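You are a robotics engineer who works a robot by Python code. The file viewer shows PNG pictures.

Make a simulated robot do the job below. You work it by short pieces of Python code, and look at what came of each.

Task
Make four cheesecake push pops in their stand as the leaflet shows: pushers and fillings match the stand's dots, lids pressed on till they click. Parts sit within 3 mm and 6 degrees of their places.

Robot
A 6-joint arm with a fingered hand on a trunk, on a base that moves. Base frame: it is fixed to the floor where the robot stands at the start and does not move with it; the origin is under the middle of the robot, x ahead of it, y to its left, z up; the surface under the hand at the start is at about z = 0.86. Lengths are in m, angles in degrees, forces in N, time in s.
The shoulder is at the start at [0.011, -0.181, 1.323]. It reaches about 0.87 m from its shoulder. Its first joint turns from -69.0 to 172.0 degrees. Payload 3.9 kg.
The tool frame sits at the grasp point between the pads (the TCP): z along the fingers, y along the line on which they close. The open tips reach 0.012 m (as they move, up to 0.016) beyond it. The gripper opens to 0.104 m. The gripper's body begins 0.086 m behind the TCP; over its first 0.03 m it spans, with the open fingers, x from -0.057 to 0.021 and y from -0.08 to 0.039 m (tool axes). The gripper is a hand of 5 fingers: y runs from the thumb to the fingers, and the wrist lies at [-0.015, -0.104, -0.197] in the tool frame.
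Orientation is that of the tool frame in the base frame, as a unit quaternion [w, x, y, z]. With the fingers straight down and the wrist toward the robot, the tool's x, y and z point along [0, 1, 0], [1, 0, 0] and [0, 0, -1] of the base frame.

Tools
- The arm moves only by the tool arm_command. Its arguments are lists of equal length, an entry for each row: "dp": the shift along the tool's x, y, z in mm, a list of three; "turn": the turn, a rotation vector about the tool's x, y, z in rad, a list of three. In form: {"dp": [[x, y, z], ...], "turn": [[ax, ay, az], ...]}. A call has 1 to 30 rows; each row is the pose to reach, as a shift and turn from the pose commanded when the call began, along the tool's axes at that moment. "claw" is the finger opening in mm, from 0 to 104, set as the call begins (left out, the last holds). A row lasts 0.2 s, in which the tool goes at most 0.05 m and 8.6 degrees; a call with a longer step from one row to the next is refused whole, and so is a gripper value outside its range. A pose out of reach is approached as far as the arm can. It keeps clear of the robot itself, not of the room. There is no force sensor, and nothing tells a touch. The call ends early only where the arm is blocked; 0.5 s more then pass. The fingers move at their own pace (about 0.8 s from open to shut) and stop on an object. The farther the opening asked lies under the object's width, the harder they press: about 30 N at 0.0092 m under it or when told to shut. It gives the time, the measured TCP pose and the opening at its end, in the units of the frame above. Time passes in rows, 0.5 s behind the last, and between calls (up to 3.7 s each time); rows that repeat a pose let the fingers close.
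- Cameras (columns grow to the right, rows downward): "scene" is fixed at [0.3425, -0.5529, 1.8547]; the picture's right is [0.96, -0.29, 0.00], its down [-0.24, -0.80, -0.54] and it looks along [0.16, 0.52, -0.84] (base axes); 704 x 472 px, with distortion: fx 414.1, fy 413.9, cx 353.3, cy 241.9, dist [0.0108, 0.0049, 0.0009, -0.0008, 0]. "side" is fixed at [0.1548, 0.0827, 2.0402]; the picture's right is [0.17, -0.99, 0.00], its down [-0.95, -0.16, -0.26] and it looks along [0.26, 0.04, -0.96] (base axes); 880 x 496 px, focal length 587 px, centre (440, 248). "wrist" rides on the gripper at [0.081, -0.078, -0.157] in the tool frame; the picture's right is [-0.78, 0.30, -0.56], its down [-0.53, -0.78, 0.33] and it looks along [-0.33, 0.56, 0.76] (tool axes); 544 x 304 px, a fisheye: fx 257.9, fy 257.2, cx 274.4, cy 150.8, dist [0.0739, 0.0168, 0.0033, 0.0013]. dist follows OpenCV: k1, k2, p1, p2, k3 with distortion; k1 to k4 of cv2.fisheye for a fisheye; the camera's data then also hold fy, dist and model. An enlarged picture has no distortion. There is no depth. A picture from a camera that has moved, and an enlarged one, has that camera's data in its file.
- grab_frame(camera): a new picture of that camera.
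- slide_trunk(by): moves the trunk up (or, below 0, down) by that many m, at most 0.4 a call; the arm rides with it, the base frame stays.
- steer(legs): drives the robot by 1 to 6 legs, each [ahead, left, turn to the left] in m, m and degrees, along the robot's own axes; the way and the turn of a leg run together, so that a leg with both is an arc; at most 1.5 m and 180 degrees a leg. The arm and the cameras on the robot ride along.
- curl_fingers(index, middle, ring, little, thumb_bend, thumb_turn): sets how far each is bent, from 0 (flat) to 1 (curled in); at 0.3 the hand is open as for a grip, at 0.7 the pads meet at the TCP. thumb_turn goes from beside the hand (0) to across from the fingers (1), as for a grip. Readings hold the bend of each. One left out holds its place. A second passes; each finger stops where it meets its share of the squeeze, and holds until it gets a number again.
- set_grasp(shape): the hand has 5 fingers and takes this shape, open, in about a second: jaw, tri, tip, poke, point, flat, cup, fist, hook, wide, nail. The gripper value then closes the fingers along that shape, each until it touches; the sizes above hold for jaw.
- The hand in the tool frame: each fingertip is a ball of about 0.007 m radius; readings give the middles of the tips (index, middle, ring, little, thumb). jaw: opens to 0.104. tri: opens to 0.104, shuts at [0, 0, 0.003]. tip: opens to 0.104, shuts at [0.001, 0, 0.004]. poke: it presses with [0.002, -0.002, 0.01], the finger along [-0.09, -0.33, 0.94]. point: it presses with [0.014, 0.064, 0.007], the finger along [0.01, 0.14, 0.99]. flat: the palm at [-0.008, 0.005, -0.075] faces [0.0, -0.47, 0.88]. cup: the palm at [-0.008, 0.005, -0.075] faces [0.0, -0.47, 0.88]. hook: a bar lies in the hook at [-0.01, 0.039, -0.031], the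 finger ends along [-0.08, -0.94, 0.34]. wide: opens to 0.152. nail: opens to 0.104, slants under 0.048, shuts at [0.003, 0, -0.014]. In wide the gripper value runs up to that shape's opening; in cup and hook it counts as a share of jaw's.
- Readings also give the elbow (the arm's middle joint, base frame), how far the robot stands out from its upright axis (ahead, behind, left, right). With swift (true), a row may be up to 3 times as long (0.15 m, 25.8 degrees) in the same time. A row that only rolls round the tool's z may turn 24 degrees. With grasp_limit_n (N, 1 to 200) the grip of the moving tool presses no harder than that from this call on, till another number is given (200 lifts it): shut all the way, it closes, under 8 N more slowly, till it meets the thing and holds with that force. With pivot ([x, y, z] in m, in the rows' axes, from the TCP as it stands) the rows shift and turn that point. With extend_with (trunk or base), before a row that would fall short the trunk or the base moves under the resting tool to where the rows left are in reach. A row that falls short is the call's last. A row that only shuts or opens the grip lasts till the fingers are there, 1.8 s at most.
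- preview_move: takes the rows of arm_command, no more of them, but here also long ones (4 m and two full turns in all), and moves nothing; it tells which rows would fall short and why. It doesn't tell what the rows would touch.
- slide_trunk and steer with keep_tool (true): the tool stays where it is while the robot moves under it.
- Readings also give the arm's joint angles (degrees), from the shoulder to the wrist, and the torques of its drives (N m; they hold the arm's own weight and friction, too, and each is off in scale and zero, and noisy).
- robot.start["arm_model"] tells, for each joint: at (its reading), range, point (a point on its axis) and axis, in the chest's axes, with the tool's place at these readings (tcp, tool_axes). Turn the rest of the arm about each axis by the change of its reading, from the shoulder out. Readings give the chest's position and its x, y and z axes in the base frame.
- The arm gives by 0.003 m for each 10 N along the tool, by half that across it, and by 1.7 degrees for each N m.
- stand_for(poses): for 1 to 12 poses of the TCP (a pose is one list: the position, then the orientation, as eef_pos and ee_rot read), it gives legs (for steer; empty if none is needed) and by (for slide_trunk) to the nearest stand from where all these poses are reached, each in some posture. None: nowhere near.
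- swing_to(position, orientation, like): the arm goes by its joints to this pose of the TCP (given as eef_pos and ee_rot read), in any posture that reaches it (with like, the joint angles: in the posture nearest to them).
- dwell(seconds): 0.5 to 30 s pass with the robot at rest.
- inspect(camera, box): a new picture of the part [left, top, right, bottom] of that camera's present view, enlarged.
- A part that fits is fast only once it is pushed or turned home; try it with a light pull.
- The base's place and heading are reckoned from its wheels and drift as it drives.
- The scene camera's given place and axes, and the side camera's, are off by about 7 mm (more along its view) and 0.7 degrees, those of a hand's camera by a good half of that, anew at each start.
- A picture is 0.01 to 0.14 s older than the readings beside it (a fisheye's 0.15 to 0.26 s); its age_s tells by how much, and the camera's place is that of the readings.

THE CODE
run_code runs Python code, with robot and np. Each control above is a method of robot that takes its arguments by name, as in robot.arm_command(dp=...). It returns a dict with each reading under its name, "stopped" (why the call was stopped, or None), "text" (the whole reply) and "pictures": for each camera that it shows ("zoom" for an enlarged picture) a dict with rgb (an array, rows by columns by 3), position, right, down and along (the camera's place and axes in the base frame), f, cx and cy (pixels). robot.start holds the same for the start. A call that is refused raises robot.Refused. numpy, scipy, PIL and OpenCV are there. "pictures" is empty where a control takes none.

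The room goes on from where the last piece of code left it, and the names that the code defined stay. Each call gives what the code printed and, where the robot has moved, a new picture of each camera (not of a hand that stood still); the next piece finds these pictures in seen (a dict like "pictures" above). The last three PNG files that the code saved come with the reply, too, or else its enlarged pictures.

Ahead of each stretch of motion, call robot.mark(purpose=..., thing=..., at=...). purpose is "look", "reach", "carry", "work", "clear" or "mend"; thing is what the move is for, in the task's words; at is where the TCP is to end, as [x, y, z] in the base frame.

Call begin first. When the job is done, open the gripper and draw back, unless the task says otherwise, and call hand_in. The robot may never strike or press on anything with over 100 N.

Request:
begin()

```text
The code runs in /workdir/runs/start0.
time_s: 0.0
eef_pos: [0.3875, -0.1919, 1.0664]
ee_rot: [0.0, 0.707, 0.708, -0.001]
opening: 0.1038
shape: jaw
bend: [0.3, 0.3, 0.3, 0.3, 0.3, 0.97]
fingertips: [[0.0062, 0.0583, 0.0033], [-0.0107, 0.0593, 0.0051], [-0.0283, 0.0591, 0.0], [-0.0433, 0.0572, -0.0196], [0.0012, -0.0591, 0.0024]]
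joint angles: [15.6, 33.6, 0.0, 133.6, -147.8, 105.6, -156.7]
joint torques: [7.12, 4.52, -0.3, 3.25, 0.33, -0.43, 0.09]
elbow: [0.1139, -0.361, 1.0647]
trunk travel left (down, up): [-0.425, 0.032]
robot x, y, heading: [-0.0027, -0.0025, 0.1]
stands out: [0.464, 0.284, 0.284, 0.442]
chest position: [-0.0284, -0.0037, 1.3217]
chest axes: [[1.0, 0.0, -0.0038], [0.0, 1.0, 0.0028], [0.0038, -0.0028, 1.0]]
at 0 s; pictures: scene, wrist, side
```

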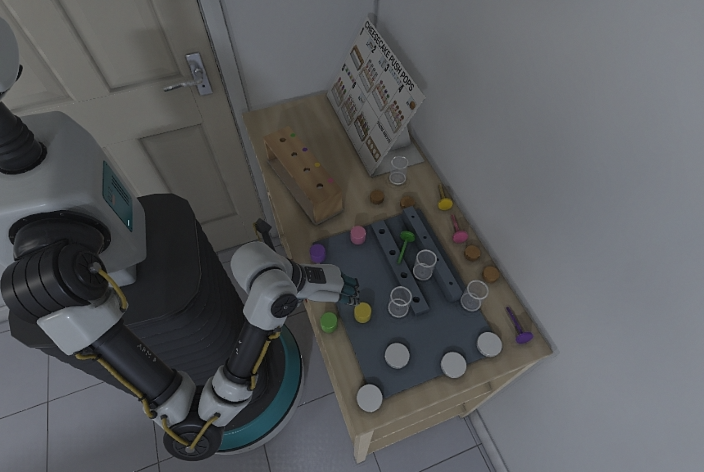

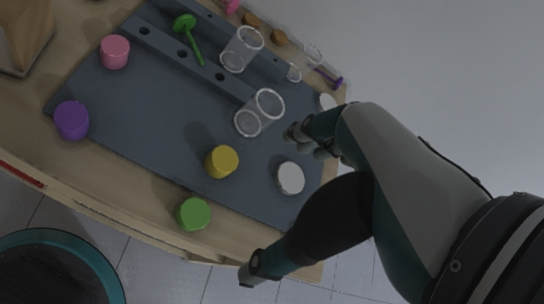

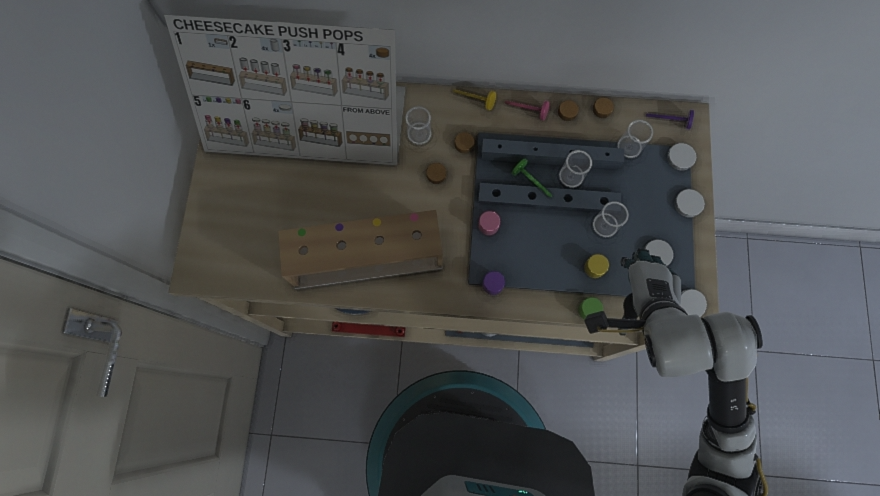

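```python
from PIL import Image
import json
def save(p,name,scale=1):
    im=Image.fromarray(p['rgb'])
    if scale!=1: im=im.resize((int(im.width*scale),int(im.height*scale)),Image.LANCZOS)
    im.save(name)
r=robot.inspect(camera='side',box=[160,5,410,170])
z=r['pictures']['zoom']; print({k:(v if k!='rgb' else v.shape) for k,v in z.items()})
save(z,'a.png')
print(r['text'])
print(robot.start.keys())
print(robot.start['arm_model'])
for c,p in robot.start['pictures'].items():
    print(c,{k:(v if k!='rgb' else v.shape) for k,v in p.items()})
```

```text
{'position': array([0.1548, 0.0827, 2.0402]), 'right': array([ 0.1669, -0.986 ,  0.    ]), 'down': array([-0.9512, -0.161 , -0.2631]), 'along': array([ 0.2594,  0.0439, -0.9648]), 'f': 1763.5, 'cx': 905.9, 'cy': 730.5, 'age_s': 0.125, 'rgb': (496, 880, 3)}
3.01 times; it has an f, cx and cy of its own
dict_keys(['stopped', 'text', 'time_s', 'eef_pos', 'ee_rot', 'opening', 'shape', 'bend', 'fingertips', 'joint angles', 'joint torques', 'elbow', 'trunk travel left (down, up)', 'robot x, y, heading', 'stands out', 'chest position', 'chest axes', 'pictures', 'arm_model'])
{'at': [15.58, 33.58, 0.0, 133.64, -147.82, 105.65, -156.73], 'range': [[-66.0, 170.0], [-23.0, 147.0], [0.0, 0.0], [2.0, 144.0], [-164.0, 164.0], [-115.0, 115.0], [-172.0, 172.0]], 'point': [[0.0395, -0.1079, 0.0014], [0.0395, -0.1776, 0.0016], [0.0618, -0.2328, -0.078], [0.1424, -0.3614, -0.2555], [0.2197, -0.3362, -0.1948], [0.3121, -0.2004, -0.0558], [0.3453, -0.2006, -0.0996]], 'axis': [[0.0, -1.0, 0.0028], [-0.9632, -0.0007, -0.2689], [0.0, 0.0, 0.0], [-0.1487, -0.8316, 0.5351], [0.5425, 0.3838, 0.7473], [-0.3145, 0.9176, -0.2429], [0.6038, -0.0041, -0.7971]], 'slides': [False, False, False, False, False, False, False], 'tcp': [0.4171, -0.1864, -0.2528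], 'tool_axes': [[0.0004, 1.0, -0.0048], [1.0, -0.0004, 0.0025], [0.0025, -0.0048, -1.0]]}
scene {'position': array([ 0.3425, -0.5529,  1.8547]), 'right': array([ 0.957 , -0.2901,  0.    ]), 'down': array([-0.2437, -0.8038, -0.5426]), 'along': array([ 0.1574,  0.5193, -0.84  ]), 'f': 414.1, 'cx': 353.3, 'cy': 241.9, 'fy': 413.9, 'dist': array([ 0.0108,  0.0049,  0.0009, -0.0008,  0.    ]), 'model': 'radial', 'age_s': 0.123, 'rgb': (472, 704, 3)}
wrist {'position': array([ 0.3127, -0.1107,  1.2232]), 'right': array([ 0.2964, -0.7769,  0.5555]), 'down': array([-0.7777, -0.5339, -0.3318]), 'along': array([ 0.5544, -0.3337, -0.7624]), 'f': 257.9, 'cx': 274.4, 'cy': 150.8, 'fy': 257.2, 'dist': array([0.0739, 0.0168, 0.0033, 0.0013]), 'model': 'fisheye', 'age_s': 0.223, 'rgb': (304, 544, 3)}
side {'position': array([0.1548, 0.0827, 2.0402]), 'right': array([ 0.1669, -0.986 ,  0.    ]), 'down': array([-0.9512, -0.161 , -0.2631]), 'along': array([ 0.2594,  0.0439, -0.9648]), 'f': 586.7, 'cx': 440.0, 'cy': 248.0, 'age_s': 0.125, 'rgb': (496, 880, 3)}
at 0 s; pictures: a.png
```

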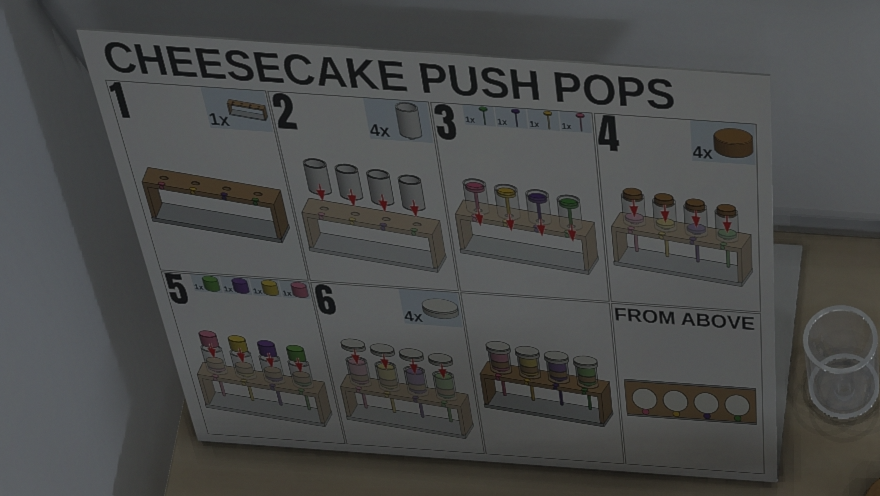

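```python
def zoom(cam,box,name,gain=1.0,gamma=1.0):
    z=robot.inspect(camera=cam,box=list(box))['pictures']['zoom']
    a=(np.clip((z['rgb']/255.*gain),0,1)**gamma*255).astype(np.uint8)
    Image.fromarray(a).save(name)
    return z
zoom('side',[170,25,290,100],'a.png',2.0)
zoom('side',[280,30,400,105],'b.png',2.0)
zoom('side',[190,88,310,160],'c.png',2.0);
```

```text
at 0 s; pictures: a.png, b.png, c.png
```

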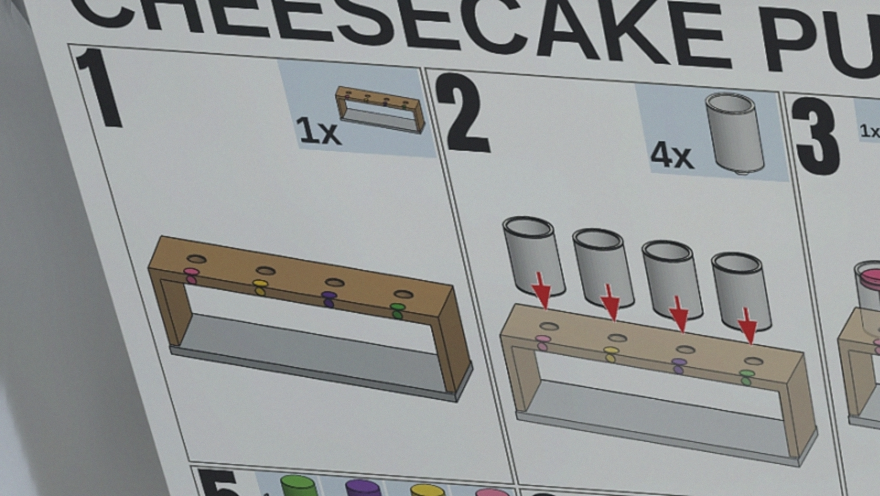

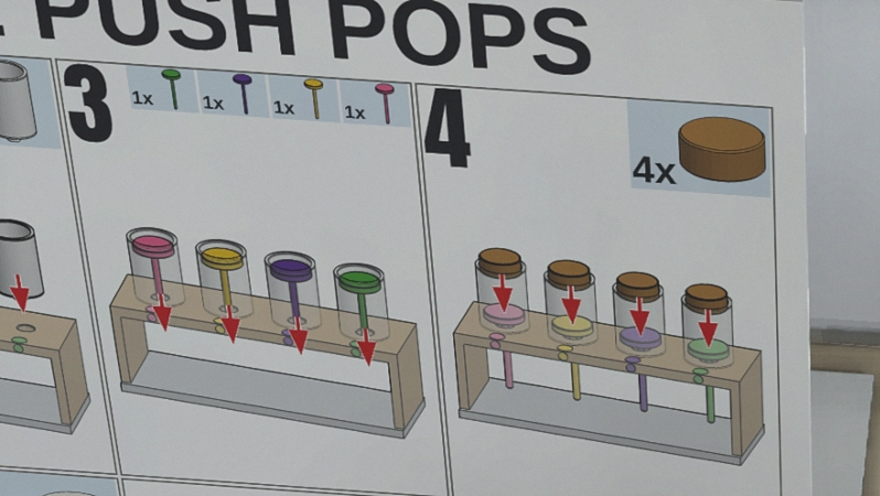

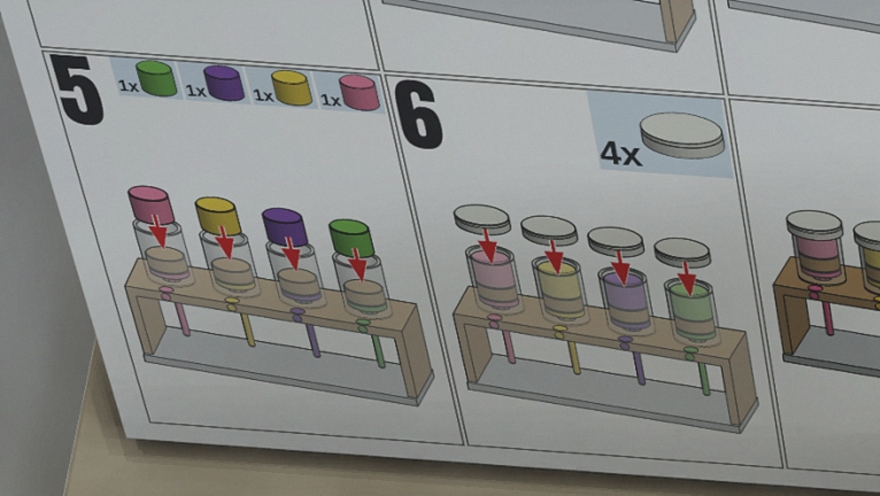

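```python
zoom('side',[285,95,405,167],'a.png',2.0)
zs_stand=zoom('side',[270,195,450,300],'b.png',1.8)
zs_all=zoom('side',[390,70,730,330],'c.png',1.8);
```

```text
at 0 s; pictures: a.png, b.png, c.png
```

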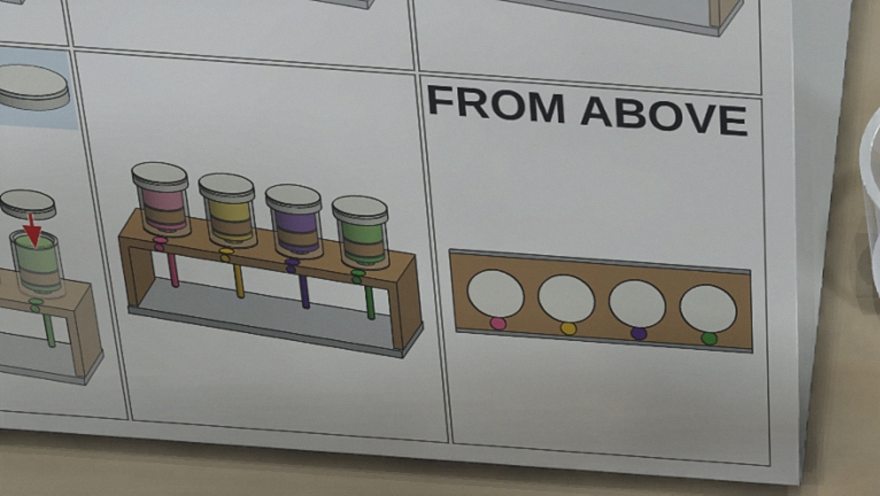

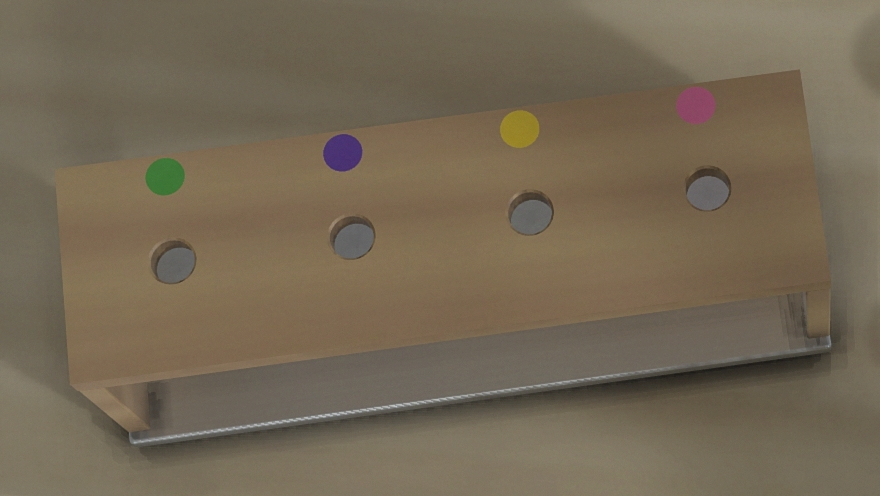

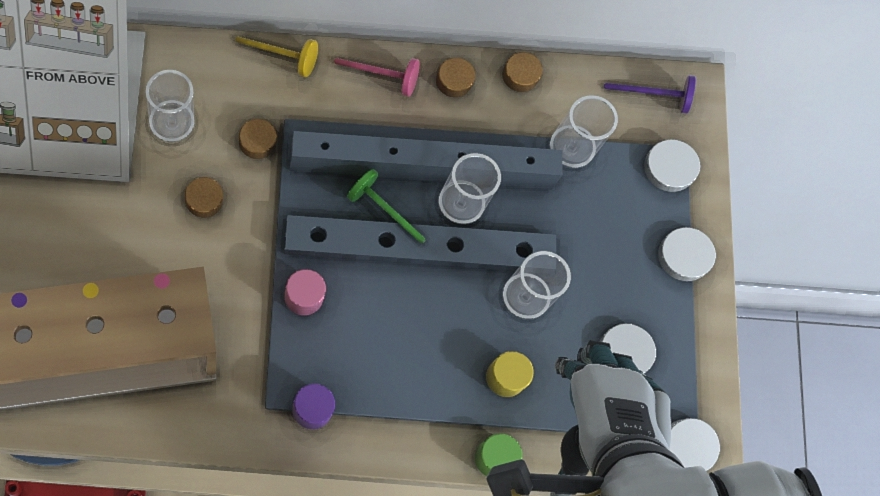

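```python
Z={}
Z['s1']=zoom('side',[440,78,590,162],'a.png',1.8)
Z['s2']=zoom('side',[570,85,720,170],'b.png',1.8)
Z['s3']=zoom('side',[490,145,645,245],'c.png',1.8);
```

```text
at 0 s; pictures: a.png, b.png, c.png
```

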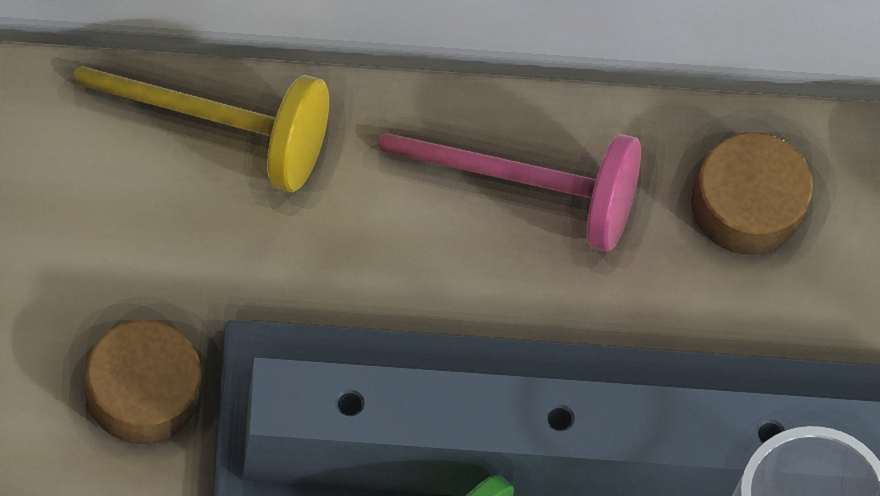

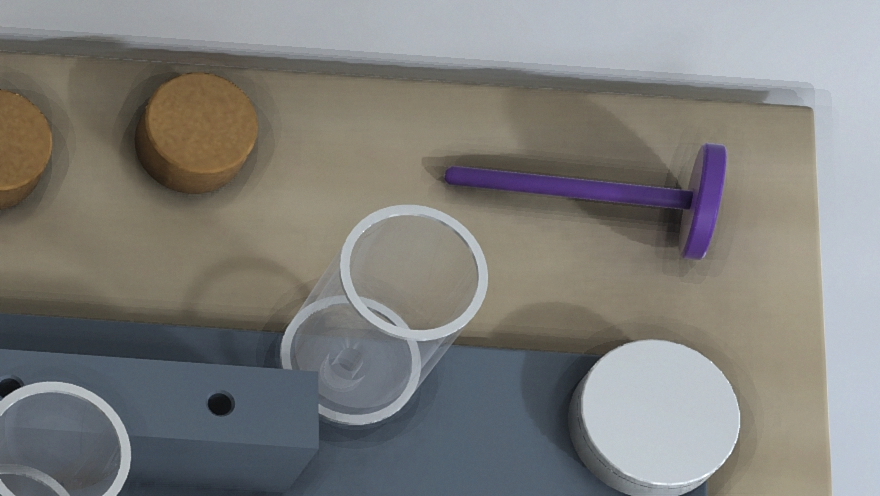

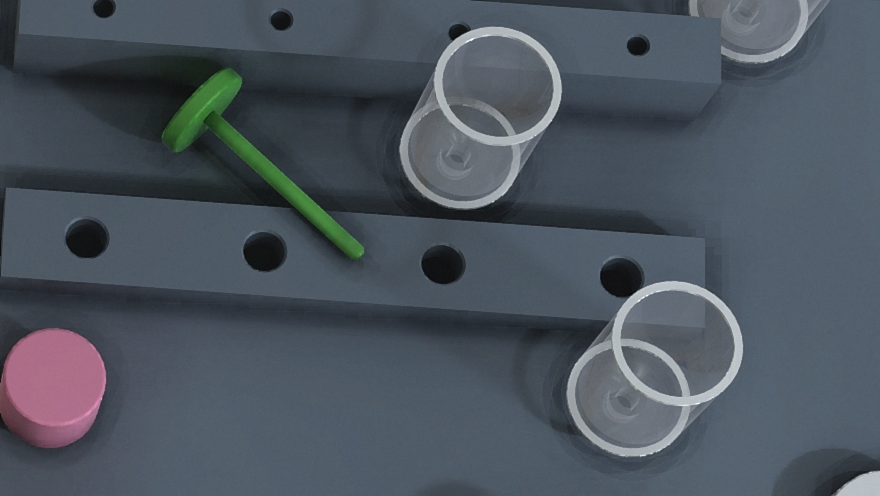

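```python
Z['c1']=zoom('scene',[245,120,365,230],'a.png',1.8)
Z['c2']=zoom('scene',[360,150,510,290],'b.png',1.8)
Z['c3']=zoom('scene',[375,235,545,360],'c.png',1.8);
```

```text
at 0 s; pictures: a.png, b.png, c.png
```

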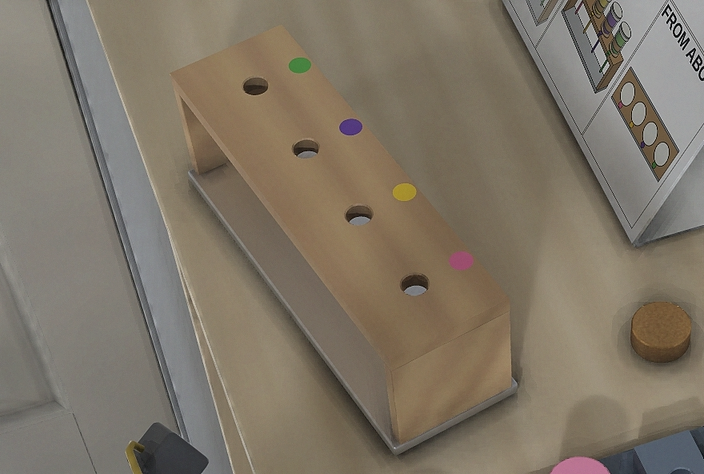

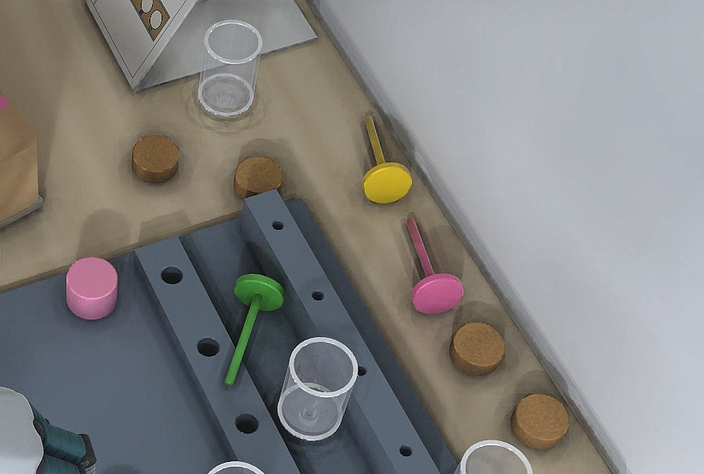

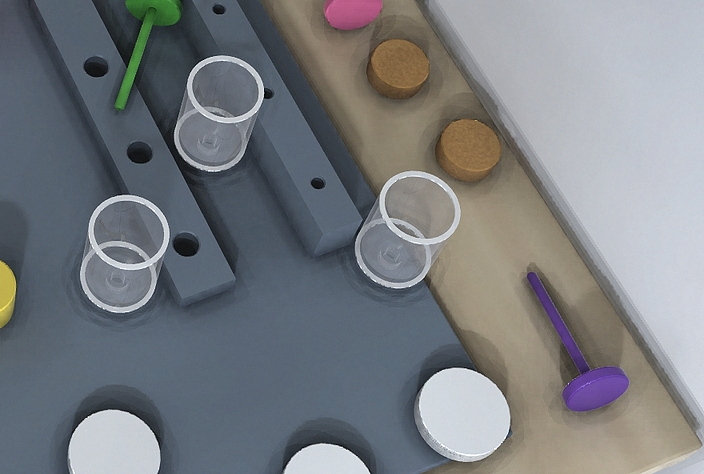

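```python
import cv2, scipy
from scipy.spatial.transform import Rotation as Rot
from scipy.optimize import least_squares
np.set_printoptions(precision=4,suppress=True,linewidth=160)
def camR(c): return np.array([c['right'],c['down'],c['along']],float)
def ray(c,uv):
    uv=np.asarray(uv,float)
    fy=c.get('fy',c['f'])
    if 'dist' in c and c.get('model')=='fisheye':
        K=np.array([[c['f'],0,c['cx']],[0,fy,c['cy']],[0,0,1]])
        n=cv2.fisheye.undistortPoints(uv.reshape(-1,1,2),K,np.array(c['dist'],float)).reshape(2)
    elif 'dist' in c:
        K=np.array([[c['f'],0,c['cx']],[0,fy,c['cy']],[0,0,1]])
        n=cv2.undistortPoints(uv.reshape(-1,1,2),K,np.array(c['dist'],float)).reshape(2)
    else: n=np.array([(uv[0]-c['cx'])/c['f'],(uv[1]-c['cy'])/fy])
    d=camR(c).T@np.array([n[0],n[1],1.]); return np.array(c['position'],float),d/np.linalg.norm(d)
def proj(c,P):
    P=np.asarray(P,float); q=(P.reshape(-1,3)-c['position'])@camR(c).T
    fy=c.get('fy',c['f'])
    if 'dist' in c and c.get('model')=='fisheye':
        r=np.hypot(q[:,0],q[:,1]); th=np.arctan2(r,q[:,2]); k=c['dist']
        td=th*(1+k[0]*th**2+k[1]*th**4+k[2]*th**6+k[3]*th**8)
        x=q[:,0]/np.maximum(r,1e-12)*td; y=q[:,1]/np.maximum(r,1e-12)*td
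    else:
        x=q[:,0]/q[:,2]; y=q[:,1]/q[:,2]
        if 'dist' in c:
            k1,k2,p1,p2,k3=c['dist']; r2=x*x+y*y; s=1+k1*r2+k2*r2**2+k3*r2**3
            x,y=x*s+2*p1*x*y+p2*(r2+2*x*x), y*s+p1*(r2+2*y*y)+2*p2*x*y
    return np.stack([x*c['f']+c['cx'],y*fy+c['cy']],-1).reshape(P.shape[:-1]+(2,))
def tri(obs):
    A=np.zeros((3,3));b=np.zeros(3);rs=[]
    for c,uv in obs:
        o,d=ray(c,uv); M=np.eye(3)-np.outer(d,d); A+=M;b+=M@o; rs.append((o,d))
    P=np.linalg.solve(A,b)
    return P,[round(1000*float(np.linalg.norm(np.cross(P-o,d))),1) for o,d in rs]
def onz(c,uv,z):
    o,d=ray(c,uv); return o+d*(z-o[2])/d[2]
Z['stand']=zs_stand; Z['all']=zs_all
pts={
'dot_g':[('stand',(165,176.5)),('c1',(299.5,65))],
'dot_v':[('stand',(342.5,152.5)),('c1',(350.5,127))],
'dot_y':[('stand',(519.5,129)),('c1',(404.5,192))],
'dot_p':[('stand',(696,105)),('c1',(461.5,260.5))],
'h_g':[('stand',(173,261)),('c1',(255.5,86.5))],
'h_v':[('stand',(352,236.5)),('c1',(305.5,149))],
'h_y':[('stand',(530,212.5)),('c1',(358.5,215))],
'h_p':[('stand',(708,188)),('c1',(414.5,285))],
'rs1':[('s1',(350,403)),('c2',(278,226))],
'rs2':[('s1',(560,418)),('c2',(317.5,296))],
'rs4':[('s2',(220,404)),('c3',(318,183))],
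'rb1':[('s3',(87,238)),('c2',(171.5,275))],
'rb2':[('s3',(264.5,251)),('c2',(208,347))],
'rb3':[('s3',(443,264)),('c3',(139.5,152.5))],
'rb4':[('s3',(621.5,277)),('c3',(186,244))],
'tubeA_top':[('s3',(677,343)),('c3',(128.5,232))],
'tubeA_bot':[('s3',(628,398)),('c3',(118.5,277))],
'tubeB_top':[('s3',(497.5,86)),('c3',(225,89.5))],
'tubeB_bot':[('s3',(460,153)),('c3',(212,139))],
'tubeC_top':[('s2',(414,272.5)),('c3',(420,207.5))],
'tubeC_bot':[('s2',(350.5,360)),('c3',(393,253))],
'tubeD_top':[('all',(169.5,91)),('c2',(233.5,41))],
'tubeD_bot':[('all',(171.5,121)),('c2',(226,95))],
'crust1':[('all',(204,194)),('c2',(155.5,154))],
'crust2':[('s1',(143,373)),('c2',(258.5,175))],
'crust3':[('s1',(756,183)),('c2',(478,344))],
'crust4':[('s2',(201,123)),('c3',(469,145))],
'lid1':[('s2',(660,412)),('c3',(465,410))],
'fill_p':[('s3',(53,376)),('c2',(91,278))],
'tip_y':[('s1',(76,74)),('c2',(369,116))],
'tip_p':[('s1',(380,142)),('c2',(410,217))],
'tip_v':[('s2',(447,176)),('c3',(531,274))],
'tip_g':[('s3',(359,254)),('c3',(120,107))],
'disc_y':[('s1',(309,135)),('c2',(388,186))],
'disc_p':[('s1',(623,195)),('c2',(437,296))],
'disc_v':[('s2',(714,202)),('c3',(597,390))],
}
for k,v in pts.items():
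    print(k,*tri([(Z[a],b) for a,b in v]))
```

```text
dot_g [0.4333 0.3926 0.9899] [9.2, 9.2]
dot_v [0.4542 0.3252 0.9892] [8.4, 8.4]
dot_y [0.4751 0.2576 0.9889] [7.8, 7.8]
dot_p [0.496  0.1899 0.989 ] [7.2, 7.2]
h_g [0.4    0.3818 0.9891] [9.1, 9.1]
h_v [0.4208 0.3142 0.9892] [8.3, 8.3]
h_y [0.4416 0.2468 0.989 ] [7.7, 7.7]
h_p [0.4625 0.179  0.989 ] [6.9, 6.9]
rs1 [0.6934 0.0488 0.9287] [4.8, 4.8]
rs2 [ 0.6986 -0.0248  0.9298] [4.0, 4.0]
rs4 [ 0.7095 -0.1713  0.9318] [3.0, 3.0]
rb1 [0.5992 0.0405 0.9089] [5.3, 5.3]
rb2 [ 0.6051 -0.0328  0.9089] [4.6, 4.6]
rb3 [ 0.6106 -0.106   0.9101] [4.0, 4.0]
rb4 [ 0.6161 -0.1789  0.9114] [3.4, 3.4]
tubeA_top [ 0.5661 -0.1873  0.977 ] [3.4, 3.4]
tubeA_bot [ 0.5659 -0.187   0.9084] [3.8, 3.8]
tubeB_top [ 0.6626 -0.1086  0.9736] [3.3, 3.3]
tubeB_bot [ 0.6631 -0.1085  0.9053] [4.3, 4.3]
tubeC_top [ 0.7471 -0.2225  0.974 ] [2.1, 2.1]
tubeC_bot [ 0.7465 -0.222   0.9061] [2.3, 2.3]
tubeD_top [0.7142 0.222  0.9626] [6.4, 6.4]
tubeD_bot [0.7138 0.2222 0.893 ] [6.6, 6.6]
crust1 [0.6293 0.1708 0.9   ] [5.9, 5.9]
crust2 [0.7076 0.1235 0.8992] [5.6, 5.6]
crust3 [ 0.8168 -0.0872  0.9001] [2.7, 2.7]
crust4 [ 0.835  -0.1612  0.9006] [1.8, 1.8]
lid1 [ 0.7425 -0.3322  0.9089] [1.6, 1.6]
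fill_p [0.5321 0.0463 0.9251] [5.3, 5.3]
tip_y [0.8324 0.168  0.8846] [6.3, 6.3]
tip_p [0.8204 0.0512 0.8878] [5.3, 5.3]
tip_v [ 0.8357 -0.2561  0.8883] [1.8, 1.8]
tip_g [ 0.6085 -0.0708  0.9137] [4.8, 4.8]
disc_y [0.8092 0.0778 0.9031] [4.5, 4.5]
disc_p [ 0.8014 -0.0389  0.9057] [3.4, 3.4]
disc_v [ 0.8258 -0.3452  0.9129] [0.9, 0.9]
at 0 s; pictures: none, as the robot has not moved
```

```python
Z['ch']=zoom('scene',[280,250,400,330],'a.png',2.0)
Z['sh']=zoom('side',[570,235,720,340],'b.png',2.0)
Z['w0']=zoom('wrist',[30,0,370,250],'c.png',2.0)
print({k:(v if k!='rgb' else v.shape) for k,v in Z['w0'].items()})
```

```text
{'position': array([ 0.3127, -0.1107,  1.2232]), 'right': array([ 0.2964, -0.7769,  0.5555]), 'down': array([-0.7777, -0.5339, -0.3318]), 'along': array([ 0.5544, -0.3337, -0.7624]), 'f': 304.1, 'cx': 415.4, 'cy': 321.0, 'age_s': 0.223, 'rgb': (544, 544, 3)}
at 0 s; pictures: a.png, b.png, c.png
```

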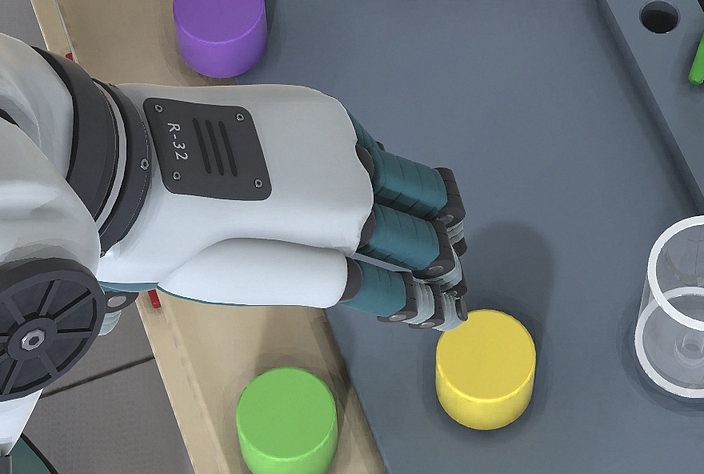

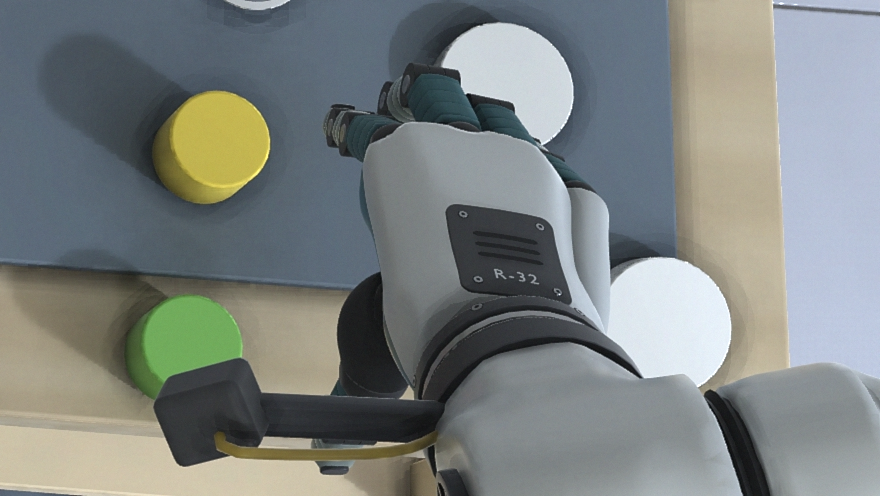

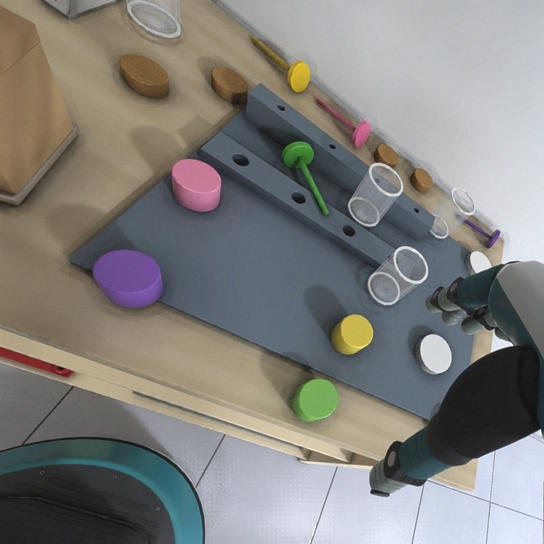

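```python
def qR(q): return Rot.from_quat([q[1],q[2],q[3],q[0]]).as_matrix()
def Rq(R):
    q=Rot.from_matrix(R).as_quat(); return [float(q[3]),float(q[0]),float(q[1]),float(q[2])]
def adj(c,d):
    # d: shift (m) and turn (rad) in the camera's own axes
    R=camR(c); c2=dict(c); c2['position']=np.asarray(c['position'])+R.T@d[:3]
    R2=(R.T@Rot.from_rotvec(d[3:]).as_matrix()).T
    c2['right'],c2['down'],c2['along']=R2; return c2
camof={k:('side' if k in('stand','all') or k[0]=='s' else 'scene' if k[0]=='c' else 'wrist') for k in Z}
wp={'rs1':(281.5,108),'rs2':(332,146),'rs4':(416,210),'rb1':(240.5,159.5),'rb2':(298,198),'rb3':(349,230),'tubeA_top':(410.5,264),'tubeA_bot':(384,288),'tubeB_top':(386,180),'tubeB_bot':(363.5,211),'fill_p':(196,176),'tip_g':(327,213),'tip_y':(252,39),'tip_p':(315,97)}
P2={k:list(v) for k,v in pts.items()}
for k,uv in wp.items(): P2[k].append(('w0',uv))
P2['fill_y']=[('sh',(219,140)),('ch',(486,356)),('w0',(356,331))]
P2['fill_g']=[('ch',(286,411)),('w0',(318,399))]
P2['fill_v']=[('all',(314.5,404)),('w0',(125,271))]
names=list(P2)
X0=np.array([tri([(Z[a],b) for a,b in P2[k]])[0] for k in names])
ci={'side':0,'scene':1,'wrist':2}
def res(x):
    D=x[:18].reshape(3,6); X=x[18:].reshape(-1,3); r=[]
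    C={k:adj(Z[k],D[ci[camof[k]]]) for k in Z}
    for i,k in enumerate(names):
        for a,uv in P2[k]:
            s=3 if k.startswith(('disc','tip')) else 1
            r+=list((proj(C[a],X[i])-uv)/s)
    r+=list((D/np.array([[.005,.005,.008,.008,.008,.008]]*2+[[.003,.003,.004,.004,.004,.004]])).ravel())
    g=lambda ks:X[[names.index(k) for k in ks]]
    for ks in (['dot_g','dot_v','dot_y','dot_p','h_g','h_v','h_y','h_p'],['rs1','rs2','rs4'],['rb1','rb2','rb3','rb4'],['crust1','crust2','crust3','crust4']):
        z=g(ks)[:,2]; r+=list((z-z.mean())/.0003)
    return np.array(r)
s=least_squares(res,np.r_[np.zeros(18),X0.ravel()],loss='soft_l1',x_scale=.001)
D0=s.x[:18].reshape(3,6); print(D0*1000, np.sqrt(np.mean(s.fun**2)))
XP=dict(zip(names,s.x[18:].reshape(-1,3)))
for k in names: print(k,XP[k])
```

```text
[[  0.8478  -1.7476   7.5751   2.4249   0.7725   6.8787]
 [ -0.2475   1.291   -9.0617 -11.9221  -0.0405  -9.0817]
 [ -0.8366  -0.1646  -1.2694   0.0155  -2.7607   0.246 ]] 0.32516413335944283
dot_g [0.4352 0.3931 0.9729]
dot_v [0.4563 0.325  0.9729]
dot_y [0.4774 0.2569 0.9729]
dot_p [0.4988 0.1886 0.9729]
h_g [0.4015 0.3821 0.9729]
h_v [0.4226 0.3141 0.9729]
h_y [0.4437 0.2461 0.9729]
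h_p [0.465  0.1778 0.9729]
rs1 [0.6989 0.0456 0.9132]
rs2 [ 0.705  -0.0285  0.9132]
rs4 [ 0.7171 -0.1767  0.9132]
rb1 [0.6046 0.0377 0.8902]
rb2 [ 0.6106 -0.0363  0.8901]
rb3 [ 0.6169 -0.1105  0.8902]
rb4 [ 0.623  -0.1844  0.8901]
tubeA_top [ 0.5718 -0.1924  0.9574]
tubeA_bot [ 0.5721 -0.1926  0.8862]
tubeB_top [ 0.6689 -0.1129  0.9567]
tubeB_bot [ 0.6696 -0.113   0.8862]
tubeC_top [ 0.7552 -0.2284  0.9568]
tubeC_bot [ 0.7554 -0.2284  0.8863]
tubeD_top [0.7182 0.2195 0.95  ]
tubeD_bot [0.7188 0.22   0.8779]
crust1 [0.6338 0.1687 0.8836]
crust2 [0.713  0.1208 0.8836]
crust3 [ 0.8251 -0.0919  0.8836]
crust4 [ 0.8441 -0.1668  0.8836]
lid1 [ 0.7527 -0.3407  0.8867]
fill_p [0.5368 0.0439 0.9059]
tip_y [0.8383 0.1649 0.8692]
tip_p [0.826  0.0476 0.8732]
tip_v [ 0.8459 -0.2632  0.8689]
tip_g [ 0.6142 -0.0748  0.8944]
disc_y [0.8154 0.0743 0.8889]
disc_p [ 0.8087 -0.0431  0.8901]
disc_v [ 0.837  -0.3538  0.8924]
fill_y [ 0.4813 -0.181   0.9055]
fill_g [ 0.3946 -0.1785  0.8992]
fill_v [0.4132 0.0176 0.9085]
at 0 s; pictures: none, as the robot has not moved
```

```python
from scipy.ndimage import map_coordinates, gaussian_filter
from PIL import ImageDraw
DC={'side':D0[0].copy(),'scene':D0[1].copy(),'wrist':D0[2].copy()}
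FULL={c:dict(p) for c,p in robot.start['pictures'].items()}
def cur(cam):
    FULL[cam]=robot.grab_frame(camera=cam)['pictures'][cam]; return FULL[cam]
def shot(cam,P,rad):
    F=FULL[cam]; c=adj(F,DC[cam]); H,W=F['rgb'].shape[:2]
    uv=proj(c,P); h=rad*F['f']/np.linalg.norm(P-c['position'])
    h=max(h,12)
    box=[max(0,uv[0]-h),max(0,uv[1]-h),min(W,uv[0]+h),min(H,uv[1]+h)]
    if box[2]-box[0]<8 or box[3]-box[1]<8: return None
    z=robot.inspect(camera=cam,box=[int(round(b)) for b in box])['pictures']['zoom']; z['cam']=cam
    return z
def A(z): return adj(z,DC[z['cam']])
def basis(n):
    n=np.asarray(n,float)/np.linalg.norm(n); a=np.cross(n,[0,1,0] if abs(n[1])<.9 else [1,0,0]); a/=np.linalg.norm(a); return a,np.cross(n,a),n
def circ(C,r,n=(0,0,1),N=120):
    a,b,n=basis(n); t=np.linspace(0,2*np.pi,N,endpoint=False); return C+r*(np.outer(np.cos(t),a)+np.outer(np.sin(t),b))
def rect(z,C,half,n=(0,0,1),res=.0002,c=None):
    # picture resampled on the plane through C
    c=c or A(z); a,b,n=basis(n); s=np.arange(-half,half+res/2,res)
    G=C+s[None,:,None]*a+s[:,None,None]*b; uv=proj(c,G).astype(np.float32)
    im=cv2.remap(z['rgb'].astype(np.float32),uv[...,0],uv[...,1],cv2.INTER_CUBIC,borderMode=cv2.BORDER_REPLICATE)
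    return im,s,a,b
def fitcirc(z,C,r,n=(0,0,1),mode='edge',srch=.003,dr=.001,fixr=False,w=.003):
    res=.0002; half=r+srch+dr+.006
    im,s,a,b=rect(z,np.asarray(C,float),half,n,res)
    im=gaussian_filter(im,(1.2,1.2,0))
    t=np.linspace(0,2*np.pi,120,endpoint=False); ct,st=np.cos(t),np.sin(t)
    if mode=='edge':
        L=np.log(np.maximum(im,0)+12); gy,gx=np.gradient(L,axis=(0,1))
    else:
        L=im.min(2); 
    def samp(I,x,y): return map_coordinates(I,[(y+half)/res,(x+half)/res],order=1,mode='nearest')
    def resp(x0,y0,rr,ct,st):
        x=x0+rr*ct;y=y0+rr*st
        if mode=='edge':
            return np.sqrt(sum((samp(gx[...,k],x,y)*ct+samp(gy[...,k],x,y)*st)**2 for k in range(3)))
        h=w*.5
        f=lambda d:samp(L,x+d*ct,y+d*st)
        return np.maximum(0,f(-h+.0005)+f(h-.0005)-f(-h-.0005)-f(h+.0005))
    g=np.arange(-srch,srch+1e-6,.0004); rs=[r] if fixr else np.arange(r-dr,r+dr+1e-6,.0004)
    X,Y,Rr=np.meshgrid(g,g,rs,indexing='ij')
    sc=np.sqrt(resp(X[...,None],Y[...,None],Rr[...,None],ct[::2],st[::2])).mean(-1)
    i=np.unravel_index(sc.argmax(),sc.shape); p=np.array([X[i],Y[i],Rr[i]])
    for it in range(2):
        d=np.arange(-.0008,.00081,.00005)
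        R_=resp(p[0],p[1],p[2]+d[None,:],ct[:,None],st[:,None])
        W=np.maximum(R_-.7*R_.max(1,keepdims=True),1e-9); e=(W*d).sum(1)/W.sum(1); m=R_.max(1)
        ok=(m>.25*np.median(m))&(np.abs(d[R_.argmax(1)])<.00075)
        x=(p[0]+(p[2]+e)*ct)[ok]; y=(p[1]+(p[2]+e)*st)[ok]
        if ok.sum()<10: break
        f=lambda q:np.r_[np.hypot(x-q[0],y-q[1])-q[2],(q[2]-r)*(100 if fixr else 0)]
        o=least_squares(f,p,loss='cauchy',f_scale=.00012,x_scale=.001); p=o.x
    inl=float((np.abs(o.fun[:-1])<.00025).sum()/120) if ok.sum()>=10 else 0.
    Cn=C+p[0]*a+p[1]*b
    return dict(z=z,C=Cn,r=p[2],uv=proj(A(z),Cn),inl=inl,n=n,ang=p[2]/np.linalg.norm(Cn-A(z)['position']))
def thumb(f,size=170,gain=1.8):
    z=f['z']; c=A(z); uv=proj(c,circ(f['C'],f['r'],f['n'],36)); m=uv.mean(0); h=(uv.max(0)-uv.min(0)).max()*.75
    im=Image.fromarray(np.clip(z['rgb']*gain,0,255).astype(np.uint8)); k=size/(2*h)
    im=im.transform((size,size),Image.AFFINE,(1/k,0,m[0]+.5-h,0,1/k,m[1]+.5-h),Image.BICUBIC); d=ImageDraw.Draw(im)
    for q in (uv-m+h)*k: d.point(tuple(q-.5),fill=(255,0,0)); d.point((q[0]+.5,q[1]-.5),fill=(255,0,0))
    d.text((2,2),'%s %s\n%.1f %.2f'%(f.get('name',''),z['cam'],f['r']*2000,f['inl']),fill=(255,255,0)); return im
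def sheet(ims,name,cols=8):
    s=ims[0].size; S=Image.new('RGB',(s[0]*min(cols,len(ims)),s[1]*((len(ims)+cols-1)//cols)))
    for i,im in enumerate(ims): S.paste(im,(s[0]*(i%cols),s[1]*(i//cols)))
    S.save(name)
cs=adj(FULL['side'],DC['side']); cc=adj(FULL['scene'],DC['scene'])
XP['lid2']=onz(cs,(690,202),.8867); XP['lid3']=onz(cc,(397.5,354.5),.8867); XP['lid4']=onz(cc,(370.5,397),.880)
FE={}
for k in XP:
    if k.startswith('dot'): FE[k]=(.0075,'edge')
    elif k.startswith(('h_','rb')): FE[k]=(.009,'edge')
    elif k.startswith('rs'): FE[k]=(.005,'edge')
    elif k.startswith('tube'): FE[k]=(.0237,'ridge')
    elif k.startswith('crust'): FE[k]=(.0205,'edge')
    elif k.startswith('fill'): FE[k]=(.0205,'edge')
    elif k.startswith('lid'): FE[k]=(.0285,'edge')
OB=[]
import time; t0=time.time()
for cam in ('side','scene'):
    for k,(r,m) in FE.items():
        z=shot(cam,XP[k],r*1.3+.012)
        f=fitcirc(z,XP[k],r,mode=m,srch=.002 if not k.startswith(('lid','fill')) else .004); f['name']=k; f['view']=cam; OB.append(f)
print(time.time()-t0)
sheet([thumb(f) for f in OB if f['view']=='side'],'a.png'); sheet([thumb(f) for f in OB if f['view']=='scene'],'b.png')
```

```text
86.0303783416748
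at 0 s; pictures: a.png, b.png
```

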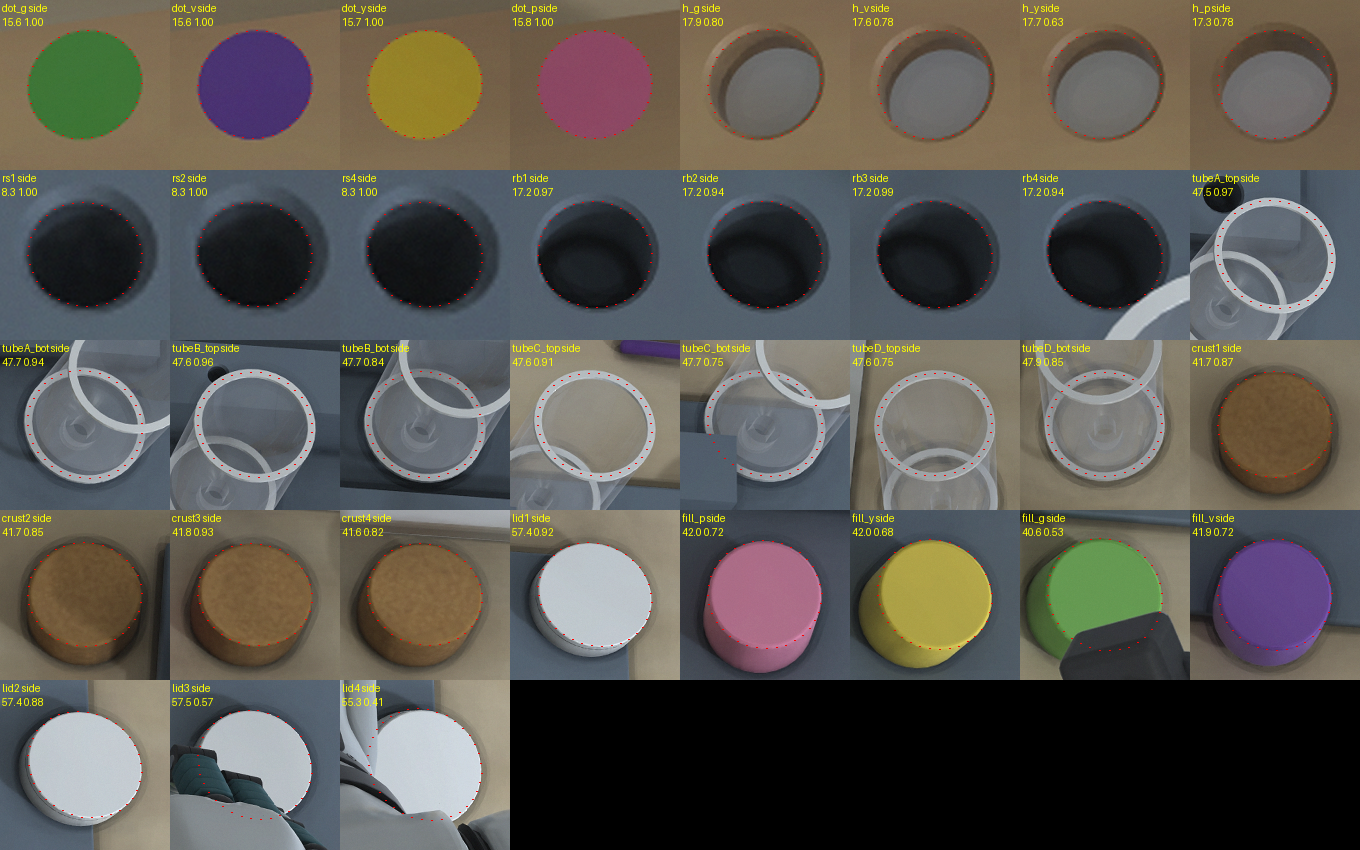

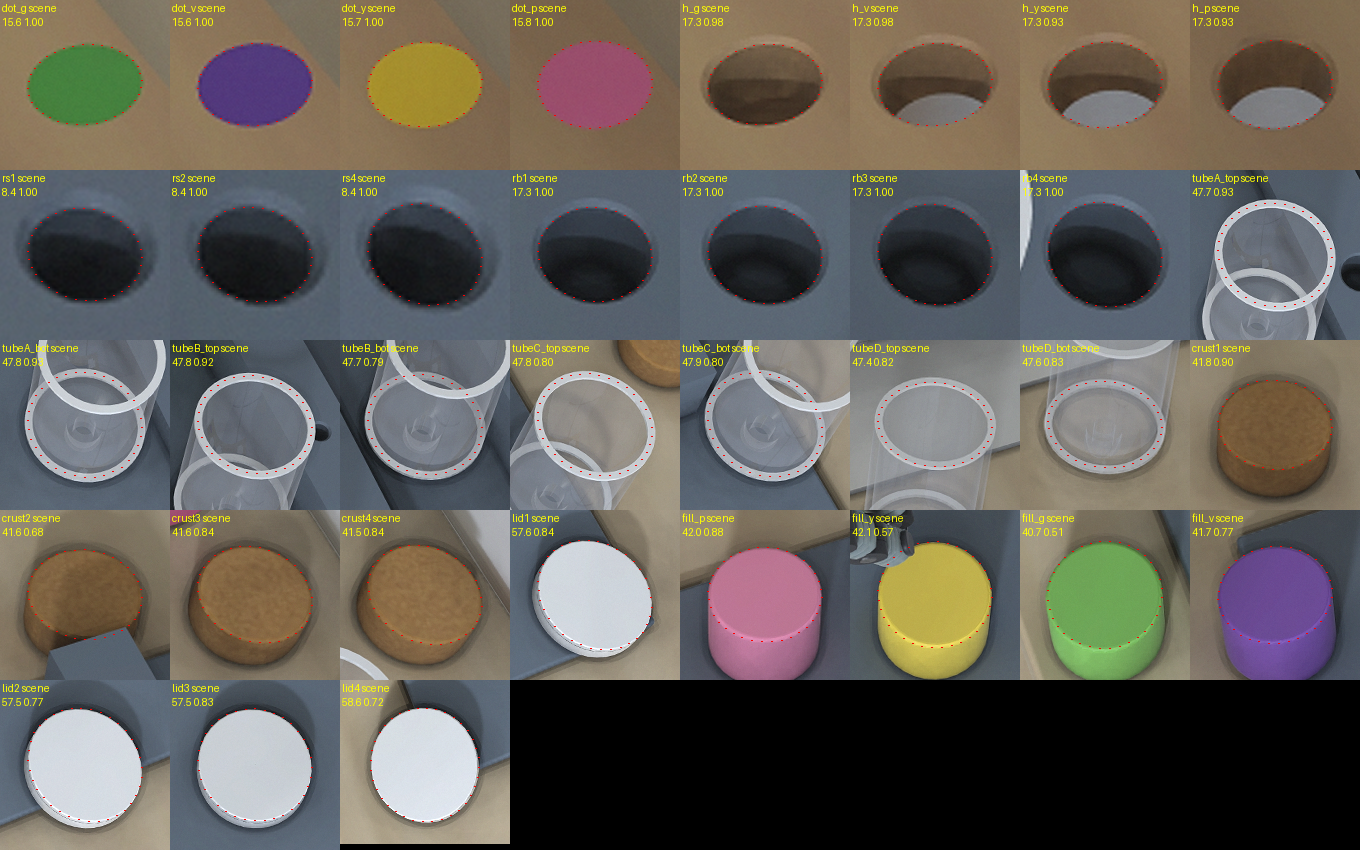

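```python
import datetime; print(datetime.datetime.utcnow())
def addview(view,keys,srch=.002):
    out=[]
    for k in keys:
        r,m=FE[k]; z=shot('wrist',XP[k],r*1.3+.012)
        if z is None: continue
        f=fitcirc(z,XP[k],r,mode=m,srch=srch); f['name']=k; f['view']=view; out.append(f)
    return out
o=addview('w0',['rs1','rs2','rb1','rb2','rb3','tubeA_top','tubeA_bot','tubeB_top','tubeB_bot','crust3','crust4','fill_p','fill_y','fill_g','fill_v','lid3'])
OB+=o
sheet([thumb(f) for f in o],'a.png')
def show(z,name,gain=1.8): Image.fromarray(np.clip(z['rgb']*gain,0,255).astype(np.uint8)).save(name)
z=shot('scene',XP['tubeA_bot'],.05); show(z,'b.png',2.2)
zoom('side',[160,270,730,420],'c.png',2.0);
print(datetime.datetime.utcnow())
```

```text
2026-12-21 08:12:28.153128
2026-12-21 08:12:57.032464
at 0 s; pictures: a.png, b.png, c.png
```

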